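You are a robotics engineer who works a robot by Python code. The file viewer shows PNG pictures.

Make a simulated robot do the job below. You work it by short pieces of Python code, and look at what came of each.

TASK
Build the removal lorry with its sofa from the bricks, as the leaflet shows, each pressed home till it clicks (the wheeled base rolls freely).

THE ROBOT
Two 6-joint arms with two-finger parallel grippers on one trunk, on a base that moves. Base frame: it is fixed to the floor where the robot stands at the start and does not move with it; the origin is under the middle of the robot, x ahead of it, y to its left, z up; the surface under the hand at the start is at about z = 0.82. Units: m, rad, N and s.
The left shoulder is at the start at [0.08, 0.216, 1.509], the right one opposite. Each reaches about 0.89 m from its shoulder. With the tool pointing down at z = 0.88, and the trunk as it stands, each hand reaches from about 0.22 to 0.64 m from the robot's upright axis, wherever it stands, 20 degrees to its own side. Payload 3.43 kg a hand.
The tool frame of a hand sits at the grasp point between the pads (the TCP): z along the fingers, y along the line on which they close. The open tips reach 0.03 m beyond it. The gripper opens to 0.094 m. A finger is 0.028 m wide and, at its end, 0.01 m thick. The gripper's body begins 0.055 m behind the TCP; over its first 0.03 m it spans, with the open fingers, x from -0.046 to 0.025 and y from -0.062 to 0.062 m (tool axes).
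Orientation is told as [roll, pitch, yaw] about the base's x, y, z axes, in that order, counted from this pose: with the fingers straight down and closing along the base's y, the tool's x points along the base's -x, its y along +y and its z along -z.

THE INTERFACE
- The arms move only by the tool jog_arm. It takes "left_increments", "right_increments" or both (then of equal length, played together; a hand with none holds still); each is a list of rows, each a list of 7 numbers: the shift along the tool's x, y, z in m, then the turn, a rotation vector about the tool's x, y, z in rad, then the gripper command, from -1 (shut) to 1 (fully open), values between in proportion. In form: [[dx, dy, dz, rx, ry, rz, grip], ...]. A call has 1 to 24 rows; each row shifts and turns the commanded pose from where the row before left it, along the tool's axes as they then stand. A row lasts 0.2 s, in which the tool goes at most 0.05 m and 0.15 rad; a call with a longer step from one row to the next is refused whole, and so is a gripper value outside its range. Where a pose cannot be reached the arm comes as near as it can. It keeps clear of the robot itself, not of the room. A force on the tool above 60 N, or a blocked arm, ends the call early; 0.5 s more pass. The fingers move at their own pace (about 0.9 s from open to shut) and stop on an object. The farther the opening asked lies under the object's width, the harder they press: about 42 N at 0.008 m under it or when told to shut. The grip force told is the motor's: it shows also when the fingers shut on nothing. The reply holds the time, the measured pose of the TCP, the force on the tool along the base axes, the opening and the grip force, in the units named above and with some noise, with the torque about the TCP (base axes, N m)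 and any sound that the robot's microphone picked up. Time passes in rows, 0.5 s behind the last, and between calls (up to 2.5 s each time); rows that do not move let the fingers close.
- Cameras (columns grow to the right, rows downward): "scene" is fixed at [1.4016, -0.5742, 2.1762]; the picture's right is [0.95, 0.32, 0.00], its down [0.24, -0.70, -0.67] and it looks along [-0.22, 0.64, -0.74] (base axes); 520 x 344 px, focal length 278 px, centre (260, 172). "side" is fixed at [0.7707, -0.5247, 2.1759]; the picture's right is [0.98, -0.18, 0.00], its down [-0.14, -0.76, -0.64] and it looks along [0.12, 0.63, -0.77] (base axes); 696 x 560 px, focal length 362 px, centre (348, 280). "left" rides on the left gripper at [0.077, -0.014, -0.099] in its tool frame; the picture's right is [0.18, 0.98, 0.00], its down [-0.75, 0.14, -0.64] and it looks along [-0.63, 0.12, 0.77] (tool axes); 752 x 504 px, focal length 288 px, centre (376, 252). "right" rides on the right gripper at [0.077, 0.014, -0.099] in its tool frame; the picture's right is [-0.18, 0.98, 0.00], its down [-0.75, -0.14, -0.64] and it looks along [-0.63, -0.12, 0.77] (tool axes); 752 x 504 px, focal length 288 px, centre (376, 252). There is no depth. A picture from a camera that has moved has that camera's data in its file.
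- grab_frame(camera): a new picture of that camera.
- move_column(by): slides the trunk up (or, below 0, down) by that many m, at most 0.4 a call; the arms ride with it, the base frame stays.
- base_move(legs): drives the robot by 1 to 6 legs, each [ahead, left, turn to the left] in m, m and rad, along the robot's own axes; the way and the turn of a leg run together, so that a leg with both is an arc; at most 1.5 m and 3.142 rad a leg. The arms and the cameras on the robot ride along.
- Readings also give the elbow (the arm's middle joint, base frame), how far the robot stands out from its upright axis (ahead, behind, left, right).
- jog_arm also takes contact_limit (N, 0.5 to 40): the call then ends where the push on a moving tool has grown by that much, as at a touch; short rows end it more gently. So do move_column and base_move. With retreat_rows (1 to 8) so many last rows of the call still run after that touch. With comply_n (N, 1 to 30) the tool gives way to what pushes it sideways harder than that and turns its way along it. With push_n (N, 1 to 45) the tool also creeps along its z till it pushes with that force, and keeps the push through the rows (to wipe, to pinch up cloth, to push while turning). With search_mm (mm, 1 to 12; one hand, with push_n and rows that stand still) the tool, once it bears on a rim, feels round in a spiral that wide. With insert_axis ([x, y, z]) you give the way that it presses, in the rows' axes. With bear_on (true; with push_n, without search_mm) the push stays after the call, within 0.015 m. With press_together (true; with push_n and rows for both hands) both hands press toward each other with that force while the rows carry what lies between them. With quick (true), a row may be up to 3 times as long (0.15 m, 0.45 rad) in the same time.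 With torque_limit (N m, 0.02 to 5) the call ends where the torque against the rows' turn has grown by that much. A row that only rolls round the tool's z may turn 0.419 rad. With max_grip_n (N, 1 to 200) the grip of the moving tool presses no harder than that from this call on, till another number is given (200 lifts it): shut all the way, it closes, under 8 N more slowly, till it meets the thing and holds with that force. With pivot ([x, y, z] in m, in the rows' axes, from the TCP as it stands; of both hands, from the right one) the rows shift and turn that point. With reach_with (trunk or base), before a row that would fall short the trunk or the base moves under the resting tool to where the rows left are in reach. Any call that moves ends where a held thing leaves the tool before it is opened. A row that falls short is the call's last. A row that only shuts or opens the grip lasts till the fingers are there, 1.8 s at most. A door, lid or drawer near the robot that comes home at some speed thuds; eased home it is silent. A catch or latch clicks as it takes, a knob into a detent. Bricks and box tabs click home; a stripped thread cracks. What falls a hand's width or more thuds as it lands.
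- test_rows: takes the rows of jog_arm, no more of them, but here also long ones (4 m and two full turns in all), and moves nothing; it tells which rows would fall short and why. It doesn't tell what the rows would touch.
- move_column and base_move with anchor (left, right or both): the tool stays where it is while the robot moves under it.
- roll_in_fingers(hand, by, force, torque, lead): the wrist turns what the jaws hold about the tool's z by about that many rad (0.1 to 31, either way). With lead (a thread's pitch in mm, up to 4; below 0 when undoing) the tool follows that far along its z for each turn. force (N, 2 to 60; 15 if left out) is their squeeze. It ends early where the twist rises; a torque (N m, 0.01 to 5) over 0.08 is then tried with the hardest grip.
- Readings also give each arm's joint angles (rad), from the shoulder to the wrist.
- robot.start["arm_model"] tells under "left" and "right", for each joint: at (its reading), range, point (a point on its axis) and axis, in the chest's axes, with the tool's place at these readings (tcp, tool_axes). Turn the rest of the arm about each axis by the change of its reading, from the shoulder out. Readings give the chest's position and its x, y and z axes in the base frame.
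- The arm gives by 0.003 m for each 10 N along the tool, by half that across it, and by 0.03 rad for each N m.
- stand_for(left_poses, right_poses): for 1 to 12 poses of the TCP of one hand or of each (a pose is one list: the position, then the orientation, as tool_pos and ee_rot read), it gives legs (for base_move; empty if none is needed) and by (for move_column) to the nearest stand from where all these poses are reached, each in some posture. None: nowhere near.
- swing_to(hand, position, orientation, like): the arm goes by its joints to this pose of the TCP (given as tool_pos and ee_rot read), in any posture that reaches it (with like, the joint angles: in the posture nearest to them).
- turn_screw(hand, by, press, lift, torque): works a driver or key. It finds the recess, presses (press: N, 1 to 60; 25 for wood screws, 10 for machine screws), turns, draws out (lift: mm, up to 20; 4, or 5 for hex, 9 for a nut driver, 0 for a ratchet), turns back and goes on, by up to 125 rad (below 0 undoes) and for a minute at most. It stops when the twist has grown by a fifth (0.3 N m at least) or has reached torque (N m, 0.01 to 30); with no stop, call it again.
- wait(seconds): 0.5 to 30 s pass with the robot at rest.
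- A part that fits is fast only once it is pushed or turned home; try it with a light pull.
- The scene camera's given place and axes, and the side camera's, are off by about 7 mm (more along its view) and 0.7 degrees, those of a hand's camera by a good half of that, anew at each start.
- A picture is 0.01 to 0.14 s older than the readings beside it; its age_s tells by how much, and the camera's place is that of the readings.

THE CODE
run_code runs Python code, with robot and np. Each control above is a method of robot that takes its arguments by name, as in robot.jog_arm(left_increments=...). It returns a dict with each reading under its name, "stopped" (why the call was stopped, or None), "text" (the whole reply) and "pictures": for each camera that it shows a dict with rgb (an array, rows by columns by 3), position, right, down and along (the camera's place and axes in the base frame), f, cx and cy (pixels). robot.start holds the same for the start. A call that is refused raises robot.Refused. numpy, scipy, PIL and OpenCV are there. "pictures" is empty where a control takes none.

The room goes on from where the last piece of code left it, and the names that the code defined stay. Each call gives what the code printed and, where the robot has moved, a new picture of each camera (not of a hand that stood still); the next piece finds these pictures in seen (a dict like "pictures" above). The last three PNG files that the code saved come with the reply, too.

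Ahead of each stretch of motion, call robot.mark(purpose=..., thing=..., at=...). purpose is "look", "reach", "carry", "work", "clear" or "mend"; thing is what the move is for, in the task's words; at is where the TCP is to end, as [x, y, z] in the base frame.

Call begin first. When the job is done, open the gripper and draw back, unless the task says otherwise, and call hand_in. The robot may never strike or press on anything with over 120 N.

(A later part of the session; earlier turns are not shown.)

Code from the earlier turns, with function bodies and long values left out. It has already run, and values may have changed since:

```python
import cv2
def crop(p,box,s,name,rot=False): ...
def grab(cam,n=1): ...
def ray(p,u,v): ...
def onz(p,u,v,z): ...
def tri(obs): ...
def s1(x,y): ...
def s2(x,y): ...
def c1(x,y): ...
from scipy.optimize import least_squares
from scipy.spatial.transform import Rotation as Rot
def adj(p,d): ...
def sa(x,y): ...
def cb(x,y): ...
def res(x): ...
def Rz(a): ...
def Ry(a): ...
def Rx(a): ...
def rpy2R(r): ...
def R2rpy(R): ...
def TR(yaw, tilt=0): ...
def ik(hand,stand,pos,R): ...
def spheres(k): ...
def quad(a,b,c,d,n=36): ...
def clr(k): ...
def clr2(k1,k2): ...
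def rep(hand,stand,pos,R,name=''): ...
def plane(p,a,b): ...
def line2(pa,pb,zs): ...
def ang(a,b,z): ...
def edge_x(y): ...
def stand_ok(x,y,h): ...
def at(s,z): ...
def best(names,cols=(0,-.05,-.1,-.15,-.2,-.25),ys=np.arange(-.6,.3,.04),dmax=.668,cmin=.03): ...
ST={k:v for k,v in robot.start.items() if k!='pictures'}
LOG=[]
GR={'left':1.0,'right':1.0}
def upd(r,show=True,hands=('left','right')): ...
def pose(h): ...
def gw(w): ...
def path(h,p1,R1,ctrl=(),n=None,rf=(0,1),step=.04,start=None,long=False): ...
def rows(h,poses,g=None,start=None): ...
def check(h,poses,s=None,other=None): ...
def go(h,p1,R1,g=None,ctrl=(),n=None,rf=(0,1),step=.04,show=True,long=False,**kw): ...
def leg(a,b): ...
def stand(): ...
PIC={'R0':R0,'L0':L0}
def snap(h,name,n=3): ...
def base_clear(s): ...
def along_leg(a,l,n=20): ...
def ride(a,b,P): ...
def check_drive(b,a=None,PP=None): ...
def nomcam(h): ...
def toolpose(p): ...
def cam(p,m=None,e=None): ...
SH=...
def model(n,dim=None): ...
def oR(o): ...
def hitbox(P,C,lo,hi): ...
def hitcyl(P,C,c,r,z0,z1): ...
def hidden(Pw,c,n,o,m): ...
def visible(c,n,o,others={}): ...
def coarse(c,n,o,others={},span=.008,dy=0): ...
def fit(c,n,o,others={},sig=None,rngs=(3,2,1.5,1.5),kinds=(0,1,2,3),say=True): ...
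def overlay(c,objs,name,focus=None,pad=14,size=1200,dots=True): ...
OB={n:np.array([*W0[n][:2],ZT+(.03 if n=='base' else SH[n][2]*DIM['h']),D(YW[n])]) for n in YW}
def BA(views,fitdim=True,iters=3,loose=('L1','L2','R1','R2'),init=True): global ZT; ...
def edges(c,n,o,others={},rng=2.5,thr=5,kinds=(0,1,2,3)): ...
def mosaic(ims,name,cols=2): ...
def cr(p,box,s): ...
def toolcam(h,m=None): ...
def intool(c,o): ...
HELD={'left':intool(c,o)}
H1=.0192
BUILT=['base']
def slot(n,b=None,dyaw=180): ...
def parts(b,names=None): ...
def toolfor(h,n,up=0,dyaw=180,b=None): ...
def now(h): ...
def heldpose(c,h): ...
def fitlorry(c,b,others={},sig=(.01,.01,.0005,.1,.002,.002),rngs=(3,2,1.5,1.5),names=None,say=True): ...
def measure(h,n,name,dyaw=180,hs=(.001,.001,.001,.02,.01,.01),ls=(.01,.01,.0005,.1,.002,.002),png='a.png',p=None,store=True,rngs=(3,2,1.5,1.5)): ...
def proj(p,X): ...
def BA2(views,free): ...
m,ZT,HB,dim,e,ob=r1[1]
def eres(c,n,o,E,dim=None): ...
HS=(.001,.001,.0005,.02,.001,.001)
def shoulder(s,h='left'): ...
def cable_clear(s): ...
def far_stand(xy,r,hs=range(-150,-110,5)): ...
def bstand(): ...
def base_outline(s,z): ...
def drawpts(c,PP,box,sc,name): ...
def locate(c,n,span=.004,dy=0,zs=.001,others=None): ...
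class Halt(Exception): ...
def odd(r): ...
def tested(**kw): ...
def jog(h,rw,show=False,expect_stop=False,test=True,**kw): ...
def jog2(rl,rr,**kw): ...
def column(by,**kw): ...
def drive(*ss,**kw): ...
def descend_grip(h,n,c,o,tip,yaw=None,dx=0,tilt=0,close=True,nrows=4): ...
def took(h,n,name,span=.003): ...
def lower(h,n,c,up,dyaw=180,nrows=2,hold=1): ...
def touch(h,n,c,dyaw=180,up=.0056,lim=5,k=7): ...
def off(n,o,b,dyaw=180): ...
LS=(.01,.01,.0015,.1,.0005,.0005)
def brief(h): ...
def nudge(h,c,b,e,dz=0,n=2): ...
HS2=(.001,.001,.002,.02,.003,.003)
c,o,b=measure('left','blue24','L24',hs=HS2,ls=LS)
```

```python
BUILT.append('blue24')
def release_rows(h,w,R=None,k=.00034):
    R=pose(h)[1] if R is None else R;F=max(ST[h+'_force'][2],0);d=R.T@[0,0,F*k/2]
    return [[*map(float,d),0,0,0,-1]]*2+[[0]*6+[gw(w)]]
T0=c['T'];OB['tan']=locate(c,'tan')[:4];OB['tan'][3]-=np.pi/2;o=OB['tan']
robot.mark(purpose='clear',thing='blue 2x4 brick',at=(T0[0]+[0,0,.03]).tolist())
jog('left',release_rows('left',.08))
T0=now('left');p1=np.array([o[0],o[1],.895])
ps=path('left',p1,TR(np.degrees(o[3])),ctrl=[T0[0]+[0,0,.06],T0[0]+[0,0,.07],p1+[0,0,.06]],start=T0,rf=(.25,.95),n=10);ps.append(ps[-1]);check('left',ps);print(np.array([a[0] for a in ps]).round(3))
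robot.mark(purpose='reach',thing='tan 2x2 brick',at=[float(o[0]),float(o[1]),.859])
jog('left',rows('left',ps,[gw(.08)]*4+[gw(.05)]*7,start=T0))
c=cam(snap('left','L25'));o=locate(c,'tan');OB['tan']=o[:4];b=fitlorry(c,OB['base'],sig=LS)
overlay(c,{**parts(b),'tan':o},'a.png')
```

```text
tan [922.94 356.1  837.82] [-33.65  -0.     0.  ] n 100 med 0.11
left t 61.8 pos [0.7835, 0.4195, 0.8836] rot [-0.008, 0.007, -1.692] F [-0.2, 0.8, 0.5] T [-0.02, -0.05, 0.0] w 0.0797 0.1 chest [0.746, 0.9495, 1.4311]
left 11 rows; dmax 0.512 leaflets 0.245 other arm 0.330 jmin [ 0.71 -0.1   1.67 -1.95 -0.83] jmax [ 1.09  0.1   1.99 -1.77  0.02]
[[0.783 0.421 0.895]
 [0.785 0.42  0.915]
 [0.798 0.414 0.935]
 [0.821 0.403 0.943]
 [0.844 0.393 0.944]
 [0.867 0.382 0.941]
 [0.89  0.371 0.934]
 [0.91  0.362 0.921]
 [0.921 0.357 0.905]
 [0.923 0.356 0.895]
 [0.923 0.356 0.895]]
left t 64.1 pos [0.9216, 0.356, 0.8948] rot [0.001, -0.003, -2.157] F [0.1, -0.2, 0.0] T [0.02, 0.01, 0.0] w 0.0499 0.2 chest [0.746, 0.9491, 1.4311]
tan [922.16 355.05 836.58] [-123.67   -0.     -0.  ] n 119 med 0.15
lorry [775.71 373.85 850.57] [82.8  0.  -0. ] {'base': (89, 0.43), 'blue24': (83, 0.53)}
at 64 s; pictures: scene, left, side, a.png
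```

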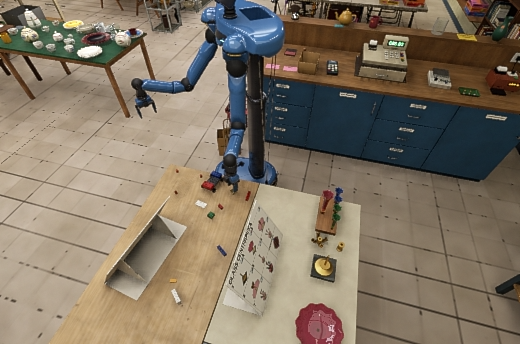

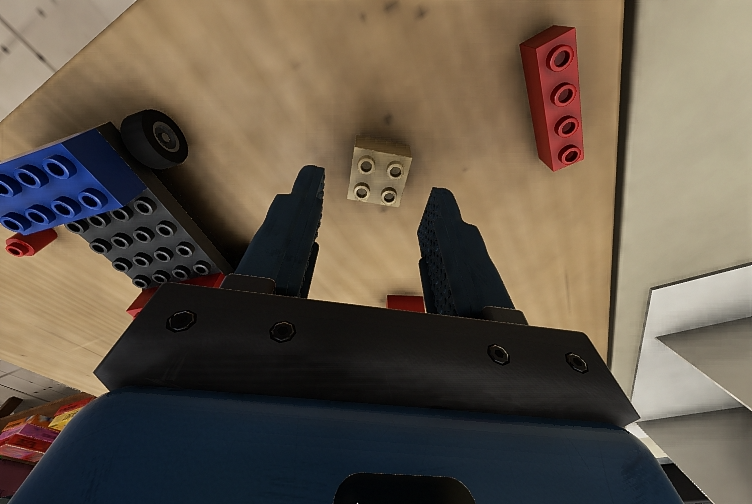

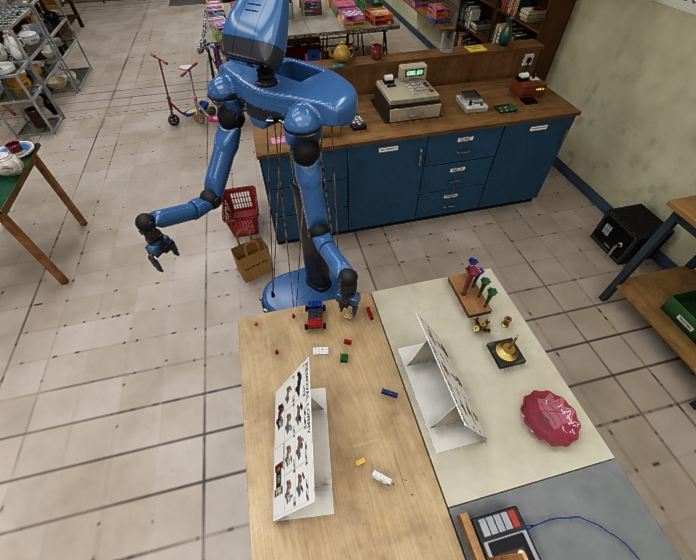

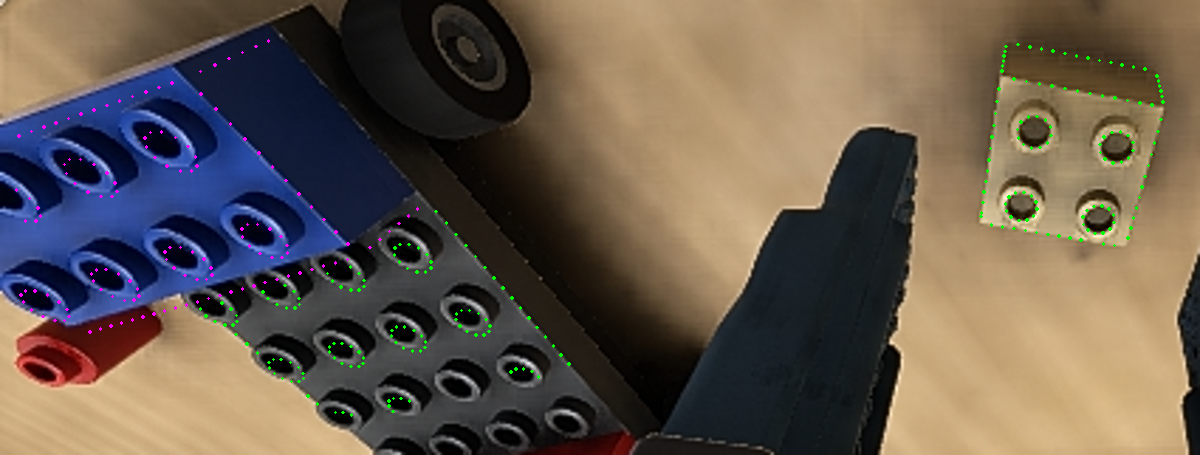

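```python
def findlorry(c,others={},span=.007,say=True):
    b=OB['base'].copy();PP=parts(b);A=[visible(c,n,PP[n],{**PP,**others}) for n in PP]
    P=np.vstack([a[1][a[0]] for a in A]);Tw=np.vstack([a[2][a[0]] for a in A])
    im=cv2.GaussianBlur(c['rgb'].astype(np.float32),(0,0),1.0);gx,gy=cv2.Sobel(im,-1,1,0),cv2.Sobel(im,-1,0,1)
    sh=np.array([[a,q,0] for a in np.arange(-span,span+1e-6,.0004) for q in np.arange(-.003,.0031,.0005)])@oR(b).T
    t=proj(c,P+Tw*1e-4)-proj(c,P);t/=np.linalg.norm(t,axis=1)[:,None];U=(proj(c,P[None]+sh[:,None])-.5).astype(np.float32)
    v=cv2.remap(gx,U[...,0],U[...,1],1)*-t[None,:,1,None]+cv2.remap(gy,U[...,0],U[...,1],1)*t[None,:,0,None]
    b[:3]+=sh[np.sqrt(np.linalg.norm(v,axis=2)).sum(1).argmax()]
    return fitlorry(c,b,others,sig=LS,say=say)
b=findlorry(c);OB['base']=b[:4];overlay(c,parts(b),'b.png');OB['red14']=locate(c,'red14')[:4]
descend_grip('left','tan',c,o,.0075)
c,o=took('left','tan','L26');del OB['tan']
T0=c['T'];p1,R1=toolfor('left','tan',.013)
ps=path('left',p1,R1,ctrl=[T0[0]+[0,0,.1],p1+[0,0,.05],p1+[0,0,.04]],start=T0,rf=(.1,.8),n=11);ps.append(ps[-1]);check('left',ps);print(np.array([a[0] for a in ps]).round(3))
assert .029<ST['left_grip_width']<.033
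robot.mark(purpose='carry',thing='tan 2x2 brick',at=toolfor('left','tan')[0].tolist())
jog('left',rows('left',ps,start=T0))
c,o,b=measure('left','tan','L27',hs=HS,ls=LS,rngs=(4,3,2,1.5,1.5))
```

```text
lorry [775.78 375.97 850.37] [82.87  0.01 -0.01] {'base': (130, 0.3), 'blue24': (133, 0.21)}
red14 [1018.39  354.06  836.89] [5.17 0.   0.  ] n 154 med 0.15
left 4 rows; dmax 0.537 leaflets 0.239 other arm 0.331 jmin [ 1.09  0.09  1.56 -1.75 -0.83] jmax [ 1.09  0.09  1.66 -1.65 -0.83]
left t 66.4 pos [0.9213, 0.3524, 0.857] rot [0.005, 0.002, -2.157] F [-0.5, 0.2, 0.7] T [0.03, -0.03, -0.02] w 0.0301 42.0 chest [0.7461, 0.9492, 1.4311]
   !!  {'left_mean force': [0.13, 0.21, 0.63], 'right_mean force': [0.07, -0.1, 0.09]}
tan [923.28 355.85 838.73] [-123.58   -0.03    0.13] n 84 med 0.18
  in tool mm [ 0.83 -0.14 20.45] rot deg [ 0.37 -0.11 -0.03]
left 12 rows; dmax 0.530 leaflets 0.240 other arm 0.331 jmin [ 0.7   0.03  1.59 -1.93 -0.83] jmax [ 1.09  0.09  1.88 -1.68  0.02]
[[0.922 0.355 0.869]
 [0.918 0.356 0.887]
 [0.906 0.357 0.907]
 [0.889 0.36  0.922]
 [0.869 0.362 0.933]
 [0.846 0.365 0.94 ]
 [0.824 0.369 0.943]
 [0.801 0.372 0.941]
 [0.781 0.374 0.93 ]
 [0.776 0.375 0.912]
 [0.776 0.375 0.903]
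 [0.776 0.375 0.903]]
left t 69.1 pos [0.7763, 0.3736, 0.9012] rot [0.002, 0.002, -1.699] F [0.3, -0.5, 0.2] T [0.03, 0.08, -0.03] w 0.0301 42.2 chest [0.746, 0.9492, 1.4311]
tan [777.57 376.11 880.37] [-97.57  -0.31   0.01] n 90 med 0.17
  in tool mm [ 0.88 -0.17 20.38] rot deg [ 0.39 -0.11  0.1 ]
lorry [776.54 376.86 849.68] [82.79  0.01  0.  ] {'base': (73, 0.22), 'red24': (83, 0.13), 'blue24': (179, 0.23)}
  part minus slot (lorry axes) mm [-0.61 -1.12 11.49] rot deg [ 0.3  -0.02 -0.35]
at 69 s; pictures: scene, left, side, b.png, a.png
```

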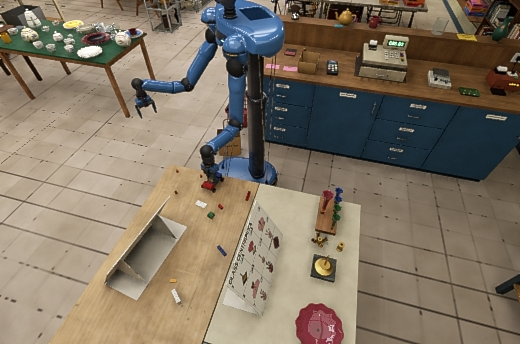

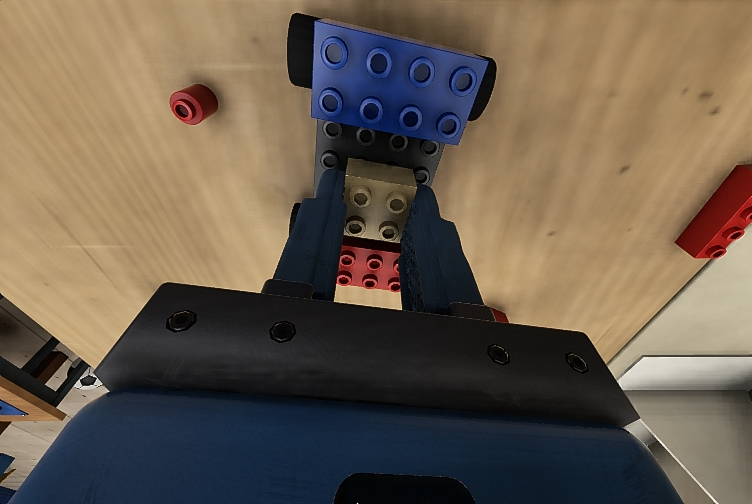

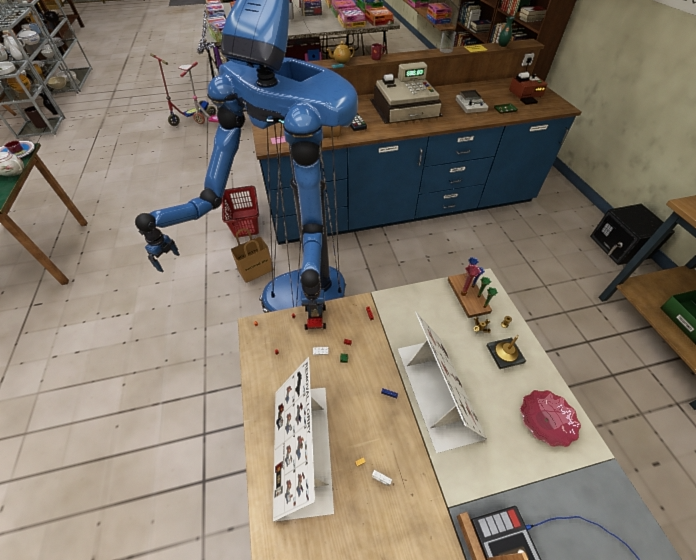

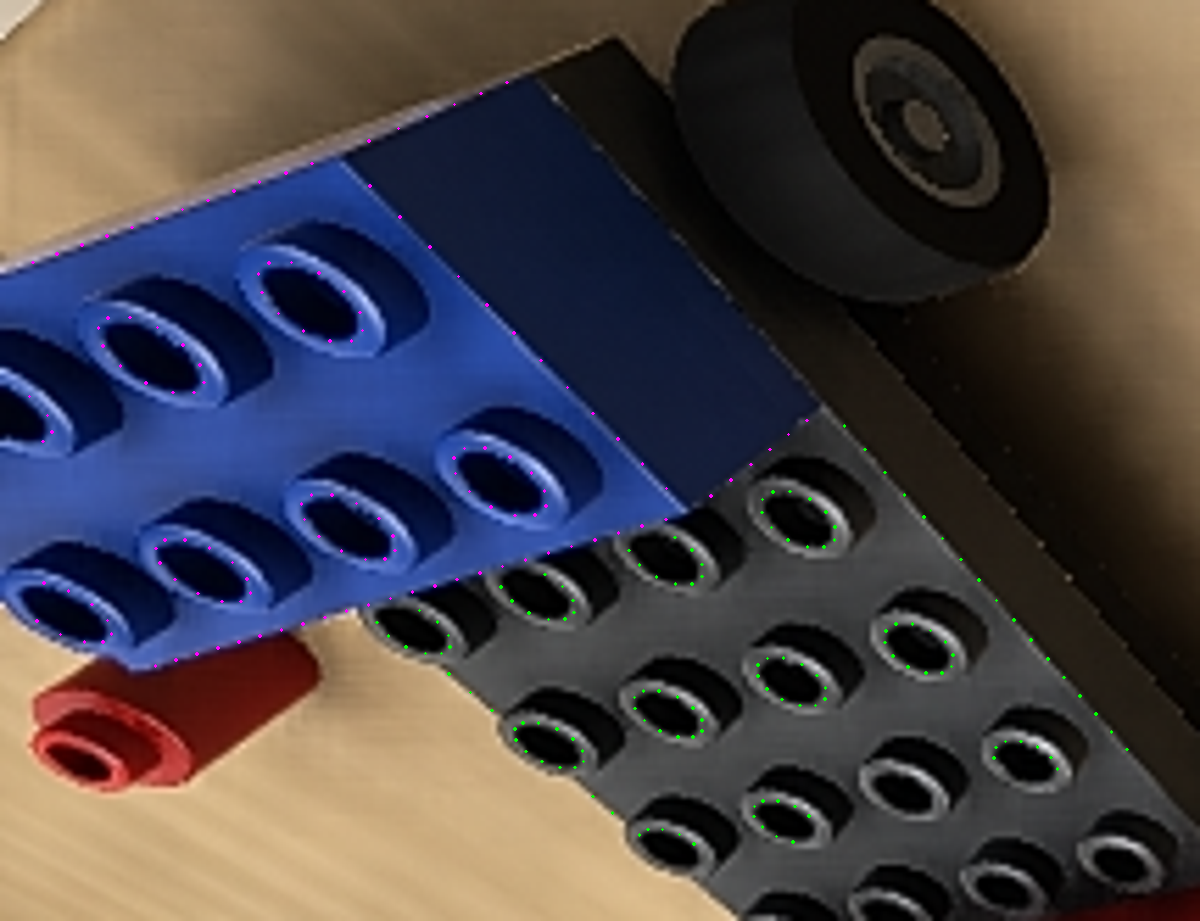

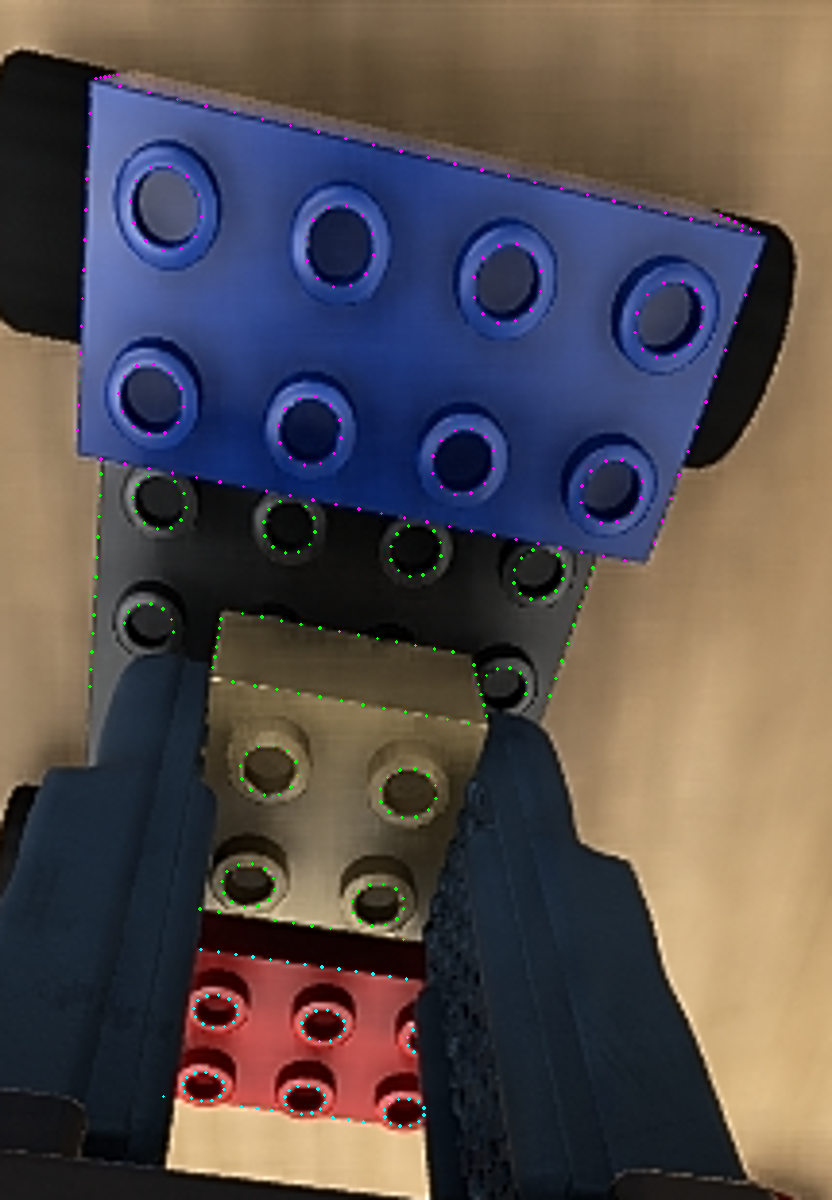

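```python
def touch(h,n,c,dyaw=180,up=.0062,lim=5,k=9,turn=False):
    p1,R1=toolfor(h,n,up,dyaw)
    if not turn: q=HELD[h][0]+HELD[h][1]@[0,0,-SH[n][2]*H1];p1=p1+R1@q-c['T'][1]@q;R1=c['T'][1]
    ps=[(p1,R1),(p1-[0,0,.0005],R1)]+[(p1-[0,0,.0005+.001*i],R1) for i in range(1,k)]
    jog(h,rows(h,ps,start=c['T']),expect_stop=True,contact_limit=lim)
def press(h,F,n=4,**kw):
    r=jog(h,[[0]*6+[GR[h]]]*n,push_n=F,test=False,**kw);return 'click' in str(r.get('heard'))
robot.mark(purpose='work',thing='tan 2x2 brick',at=toolfor('left','tan')[0].tolist())
touch('left','tan',c,turn=True)
c,o,b=measure('left','tan','L28',hs=HS,ls=LS)
assert np.linalg.norm(off('tan',o,b)[:2])<.9
press('left',20)
c,o,b=measure('left','tan','L29',hs=HS2,ls=LS)
```

```text
left t 71.2 pos [0.7741, 0.3733, 0.8932] rot [0.011, 0.005, -1.692] F [-0.2, -0.2, 0.4] T [0.0, 0.01, 0.04] w 0.0301 42.4 chest [0.746, 0.9491, 1.4311]
   !! stopped in row 8 (left hand): the force on the tool changed by as much as was asked; the commanded pose now li {}
tan [774.87 375.07 873.87] [-96.98   0.14   0.18] n 91 med 0.14
  in tool mm [ 0.83 -0.2  20.47] rot deg [ 0.4  -0.12  0.05]
lorry [776.25 376.15 850.94] [82.73 -0.    1.  ] {'base': (60, 0.54), 'red24': (77, 0.3), 'blue24': (114, 0.72)}
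  part minus slot (lorry axes) mm [-1.65  1.24  3.71] rot deg [-0.14 -1.18  0.28]
Traceback (most recent call last):
  File "code45", line 12, in <module>
    assert np.linalg.norm(off('tan',o,b)[:2])<.9
           ^^^^^^^^^^^^^^^^^^^^^^^^^^^^^^^^^^^^^
AssertionError
at 71 s; pictures: scene, left, side, a.png
```

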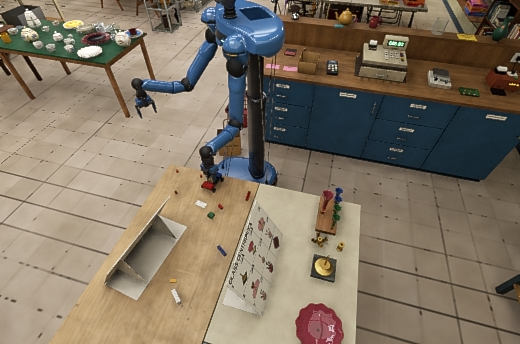

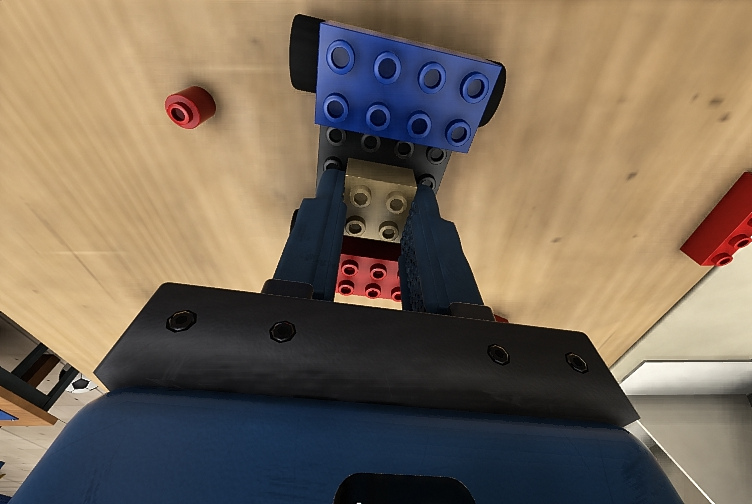

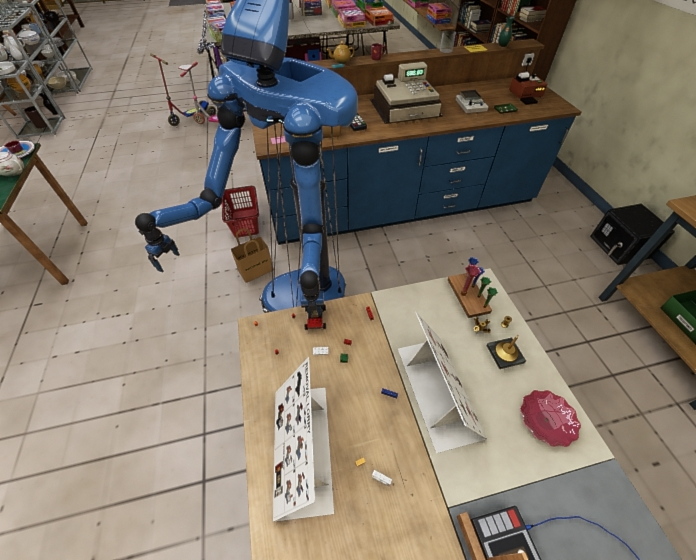

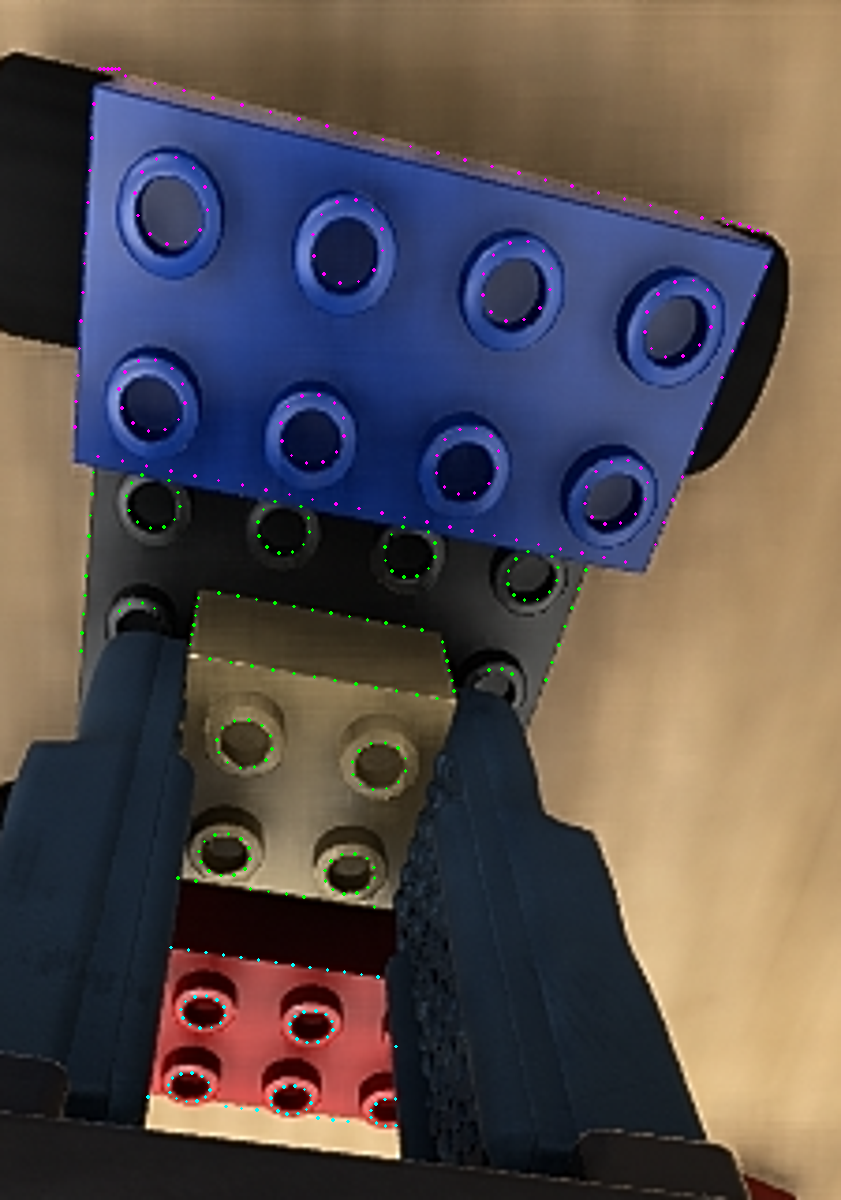

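```python
def rob(q,s=.45): return np.sign(q)*s*np.sqrt(np.log1p((q/s)**2))
def fit(c,n,o,others={},sig=None,rngs=(3,2,1.5,1.5),kinds=(0,1,2,3),say=True):
    o0=np.r_[o,np.zeros(6-len(o))];o=o0.copy();sig=np.array(sig if sig is not None else [.01,.01,1e-6,.2,1e-6,1e-6],float)
    if SH[n][4]: sig[3]=1e-6
    for rg in rngs:
        E=edges(c,n,o,others,rg,kinds=kinds)
        if len(E[0])<6: print(n,'not seen');return o
        s=least_squares(lambda x:np.r_[rob(eres(c,n,o0+x*sig,E),.3*rg)/.5,x],(o-o0)/sig,diff_step=None);o=o0+s.x*sig
    r=eres(c,n,o,E)
    if say: print(n,(o[:3]*1e3).round(2),np.degrees(o[3:]).round(2),'n',len(r),'med %.2f'%np.median(abs(r)))
    return o
def fitlorry(c,b,others={},sig=(.01,.01,.0015,.1,.001,.001),rngs=(3,2,1.5,1.5),names=None,say=True):
    o0=np.r_[b,np.zeros(6-len(b))];o=o0.copy();sig=np.array(sig);names=names or BUILT
    for rg in rngs:
        PP=parts(o);E={n:edges(c,n,PP[n],{**PP,**others},rg) for n in names};E={n:e for n,e in E.items() if len(e[0])}
        def f(x):
            PP=parts(o0+x*sig);return np.r_[rob(np.concatenate([eres(c,n,PP[n],E[n]) for n in E]),.3*rg)/.6,x]
        s=least_squares(f,(o-o0)/sig);o=o0+s.x*sig
    PP=parts(o)
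    if say: print('lorry',(o[:3]*1e3).round(2),np.degrees(o[3:]).round(2),{n:(len(E[n][0]),round(float(np.median(abs(eres(c,n,PP[n],E[n])))),2)) for n in E})
    return o
LS=(.01,.01,.0015,.1,.001,.001)
def measure(h,n,name,dyaw=180,hs=HS,png='a.png',p=None,span=.004,extra={}):
    p=p or snap(h,name);c=cam(p)
    o=fit(c,n,heldpose(c,h),parts(OB['base']),sig=hs);hd=intool(c,o)
    OB['base'][2]=ZT+HB-.0005;b=findlorry(c,{n:o,**extra},span)
    HELD[h]=hd;OB['base']=b[:4].copy()
    ps_,Rs=slot(n,b,dyaw);e=oR(b).T@(o[:3]-ps_);eb=oR(b).T@(o[:3]+(oR(o)-Rs)@[0,0,-SH[n][2]*H1]-ps_)
    OB['base'][:3]+=ps_-slot(n,OB['base'],dyaw)[0]
    print('  part minus slot (lorry axes) mm',(e*1e3).round(2),'foot',(eb*1e3).round(2),'rot deg',np.degrees(oR(b).T@Rot.from_matrix(oR(o)@Rs.T).as_rotvec()).round(2))
    overlay(c,{**parts(b),n:o},png,pad=20);return c,o,b
for k in('L27','L28'): c,o,b=measure('left','tan',k,p=PIC[k])
for r in LOG[-3:]: print(r['left_joint angles'])
```

```text
tan [777.57 376.12 880.39] [-97.57  -0.33   0.  ] n 90 med 0.17
  in tool mm [ 0.89 -0.18 20.37] rot deg [ 0.4  -0.12  0.1 ]
lorry [776.54 376.86 849.7 ] [82.79  0.01  0.  ] {'base': (73, 0.21), 'red24': (83, 0.14), 'blue24': (179, 0.23)}
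  part minus slot (lorry axes) mm [-0.61 -1.11 11.49] foot [-0.6  -1.   11.49] rot deg [ 0.31 -0.01 -0.36]
tan [774.87 375.07 873.87] [-96.98   0.13   0.18] n 91 med 0.16
  in tool mm [ 0.83 -0.19 20.47] rot deg [ 0.41 -0.12  0.05]
lorry [776.26 375.48 850.5 ] [82.85  0.01  0.03] {'base': (58, 0.21), 'red24': (78, 0.14), 'blue24': (179, 0.22)}
  part minus slot (lorry axes) mm [-0.59  1.33  4.17] foot [-0.52  1.28  4.17] rot deg [-0.15 -0.21  0.16]
[1.086, 0.101, 0.0, 1.548, -0.007, -1.648, -0.824]
[0.707, 0.03, 0.0, 1.768, -0.002, -1.799, 0.012]
[0.695, 0.031, 0.0, 1.744, -0.01, -1.78, 0.031]
at 71 s; pictures: a.png
```

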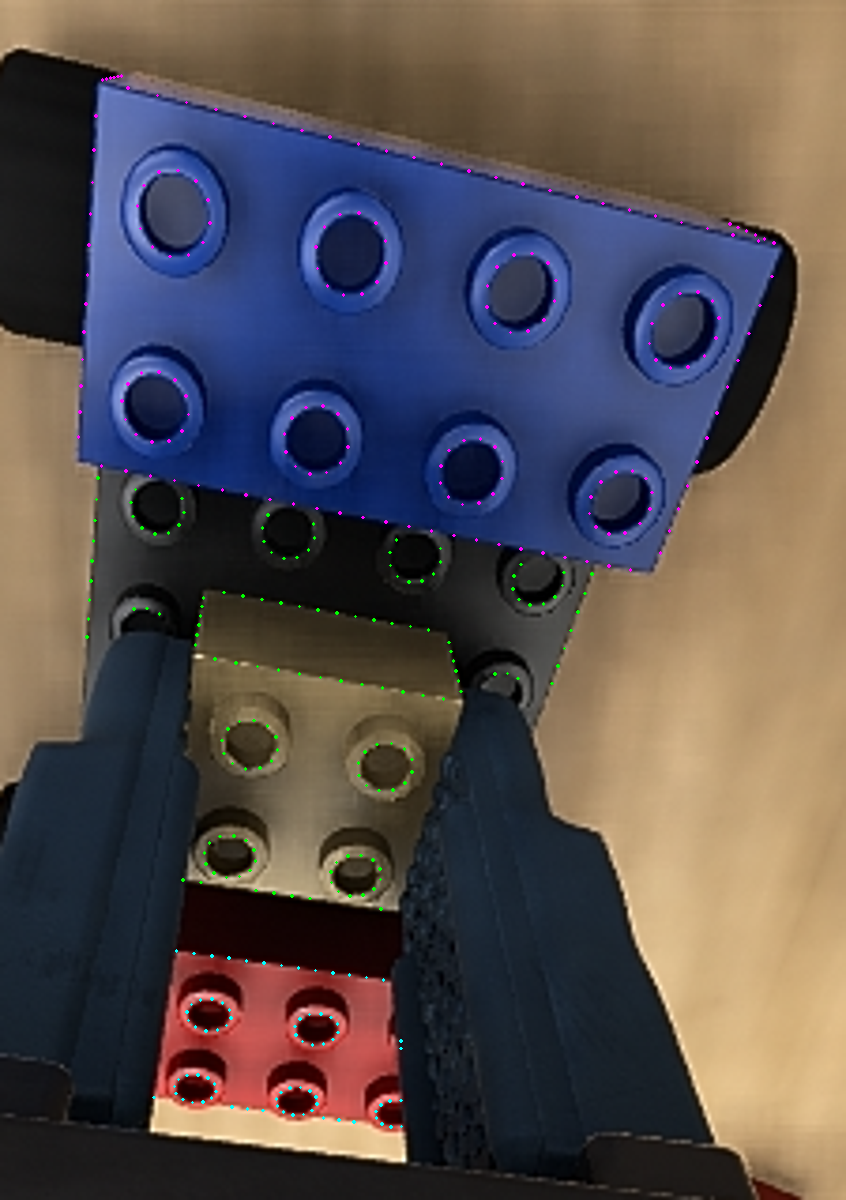

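```python
nudge('left',c,b,[-.45,1.2],dz=.0006)
c,o,b=measure('left','tan','L29')
assert np.linalg.norm(off('tan',o,b)[:2])<.75
press('left',20,5)
c,o,b=measure('left','tan','L30',hs=HS2)
```

```text
left t 72.0 pos [0.7766, 0.374, 0.8947] rot [0.011, 0.005, -1.692] F [-0.2, 0.2, 0.7] T [0.0, 0.03, 0.0] w 0.0301 42.0 chest [0.7461, 0.9491, 1.4311]
tan [776.29 376.73 874.3 ] [-96.96   0.11   0.21] n 91 med 0.17
  in tool mm [ 0.82 -0.19 20.49] rot deg [ 0.41 -0.12  0.06]
lorry [775.78 376.76 850.57] [83.    0.    0.01] {'base': (53, 0.18), 'red24': (83, 0.13), 'blue24': (179, 0.19)}
  part minus slot (lorry axes) mm [ 0.03 -0.51  4.53] foot [ 0.11 -0.55  4.53] rot deg [-0.11 -0.22  0.04]
left t 73.2 pos [0.7753, 0.372, 0.8934] rot [0.003, 0.003, -1.691] F [1.0, -0.2, 20.9] T [0.2, 0.15, 0.02] w 0.0301 42.1 chest [0.7455, 0.9519, 1.4303]
   !!  {'left_mean force': [1.86, -0.11, 16.27], 'right_mean force': [-0.21, -0.23, -0.02]}
tan [775.44 374.67 873.75] [-97.08  -0.12   0.03] n 91 med 0.17
  in tool mm [ 0.86 -0.17 20.41] rot deg [ 0.43 -0.13  0.13]
lorry [774.69 374.6  850.27] [82.95  0.01  0.  ] {'base': (51, 0.2), 'red24': (84, 0.14), 'blue24': (180, 0.22)}
  part minus slot (lorry axes) mm [ 0.16 -0.73  4.28] foot [ 0.17 -0.7   4.28] rot deg [ 0.11 -0.04 -0.03]
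at 73 s; pictures: scene, side, a.png
```

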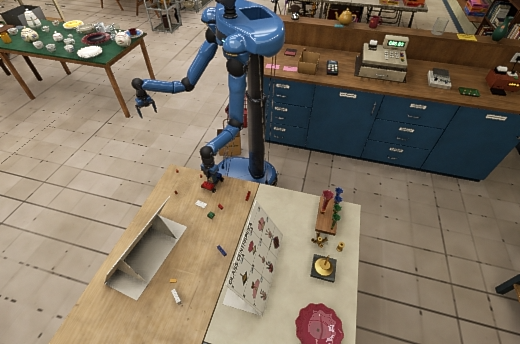

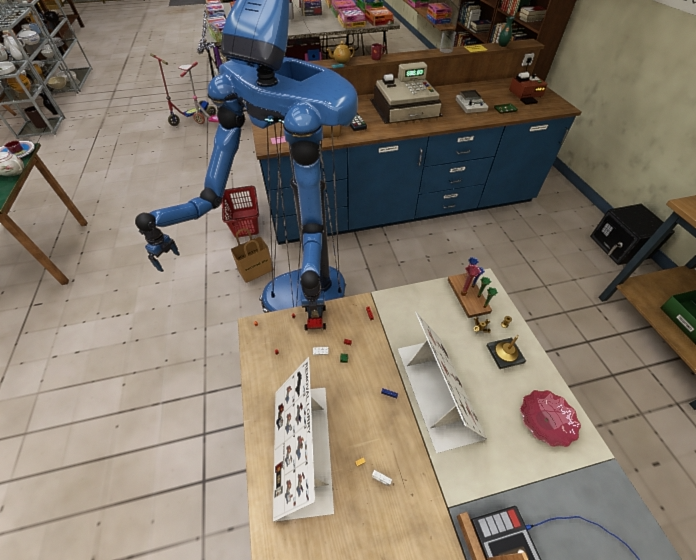

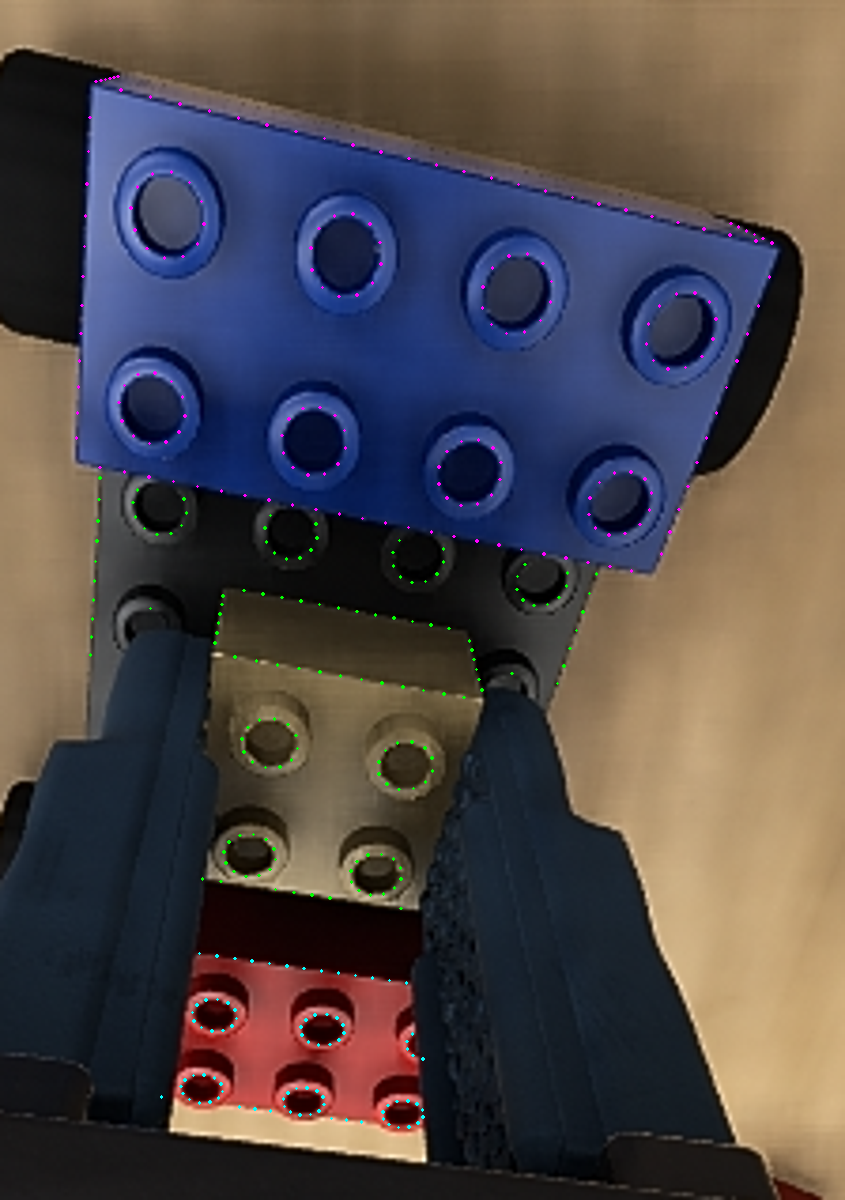

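```python
def slide(h,c,b,e,F=5,n=4,pre=0,**kw):
    d=c['T'][1].T@(oR(b)@[e[0]/1e3/n,e[1]/1e3/n,0]);z=[[0]*6+[GR[h]]]
    r=jog(h,z*pre+[[*map(float,d),0,0,0,GR[h]]]*n+z,push_n=F,test=False,**kw);return 'click' in str(r.get('heard'))
slide('left',c,b,[0,1.2],pre=2)
c,o,b=measure('left','tan','L31',hs=HS2)
```

```text
left t 75.2 pos [0.7744, 0.3745, 0.8922] rot [0.012, 0.004, -1.69] F [3.0, -0.5, 5.7] T [-0.01, -0.08, -0.05] w 0.0301 41.4 chest [0.7454, 0.9497, 1.4305]
tan [775.54 375.82 872.27] [-96.98   0.27   0.04] n 91 med 0.17
  in tool mm [ 0.84 -0.17 20.45] rot deg [ 0.45 -0.16  0.06]
lorry [775.71 375.81 849.92] [83.09  0.01  0.04] {'base': (52, 0.17), 'red24': (71, 0.13), 'blue24': (179, 0.22)}
  part minus slot (lorry axes) mm [-0.02  0.18  3.16] foot [0.01 0.08 3.16] rot deg [-0.28 -0.08 -0.07]
at 75 s; pictures: scene, side, a.png
```

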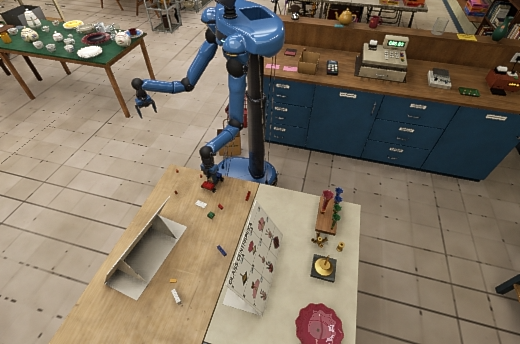

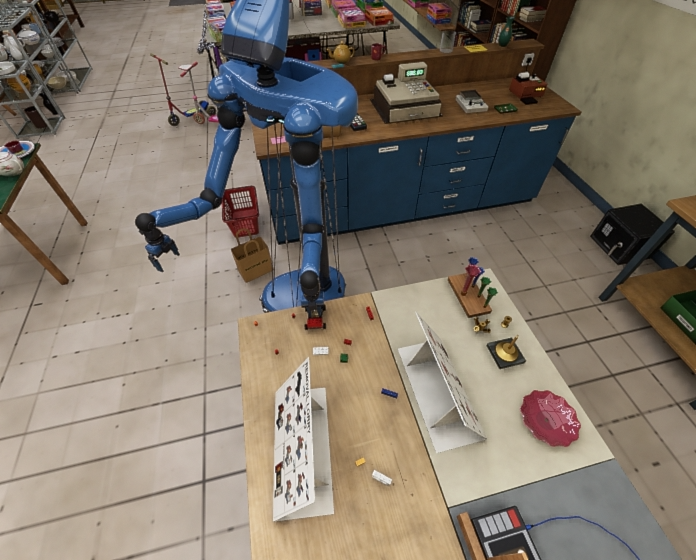

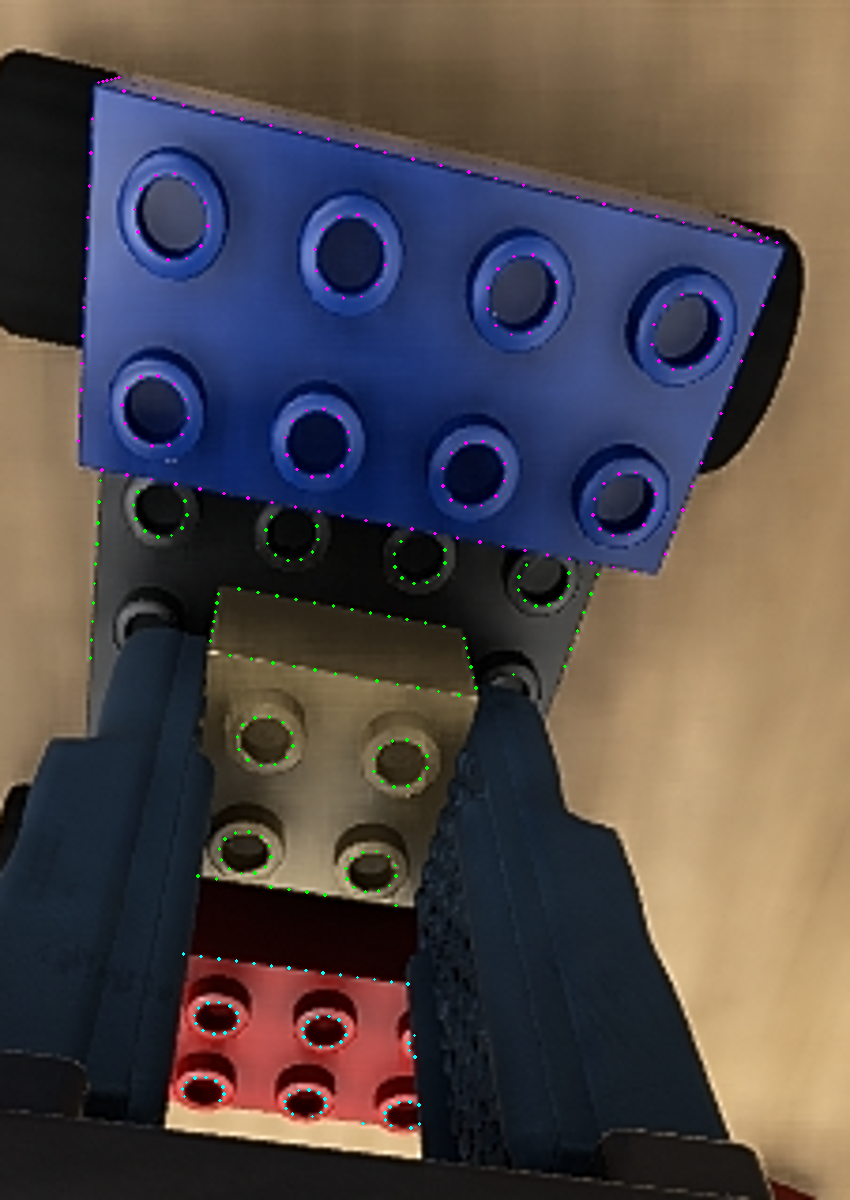

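```python
press('left',20,4)
c,o,b=measure('left','tan','L32',hs=HS2)
# tile, from the picture taken when the blue brick was gripped
c18=cam(PIC['L18']);crop(c18,(105,240,205,295),10,'b.png')
```

```text
left t 76.4 pos [0.7747, 0.3745, 0.8888] rot [0.01, 0.004, -1.69] F [2.3, -0.9, 18.1] T [0.13, 0.03, 0.01] w 0.0301 42.1 chest [0.7457, 0.9525, 1.4321]
   !!  {'left_mean force': [2.52, -0.26, 12.76], 'right_mean force': [-0.22, -0.43, 0.09], 'heard': 'click'}
tan [776.16 374.86 869.11] [-96.89   0.06  -0.  ] n 79 med 0.17
  in tool mm [ 0.88 -0.17 20.38] rot deg [ 0.48 -0.15  0.02]
lorry [776.29 374.8  849.8 ] [83.18  0.    0.02] {'base': (51, 0.17), 'red24': (55, 0.14), 'blue24': (180, 0.23)}
  part minus slot (lorry axes) mm [0.03 0.14 0.11] foot [0.04 0.11 0.11] rot deg [-0.07 -0.02 -0.07]
at 77 s; pictures: scene, left, side, a.png, b.png
```

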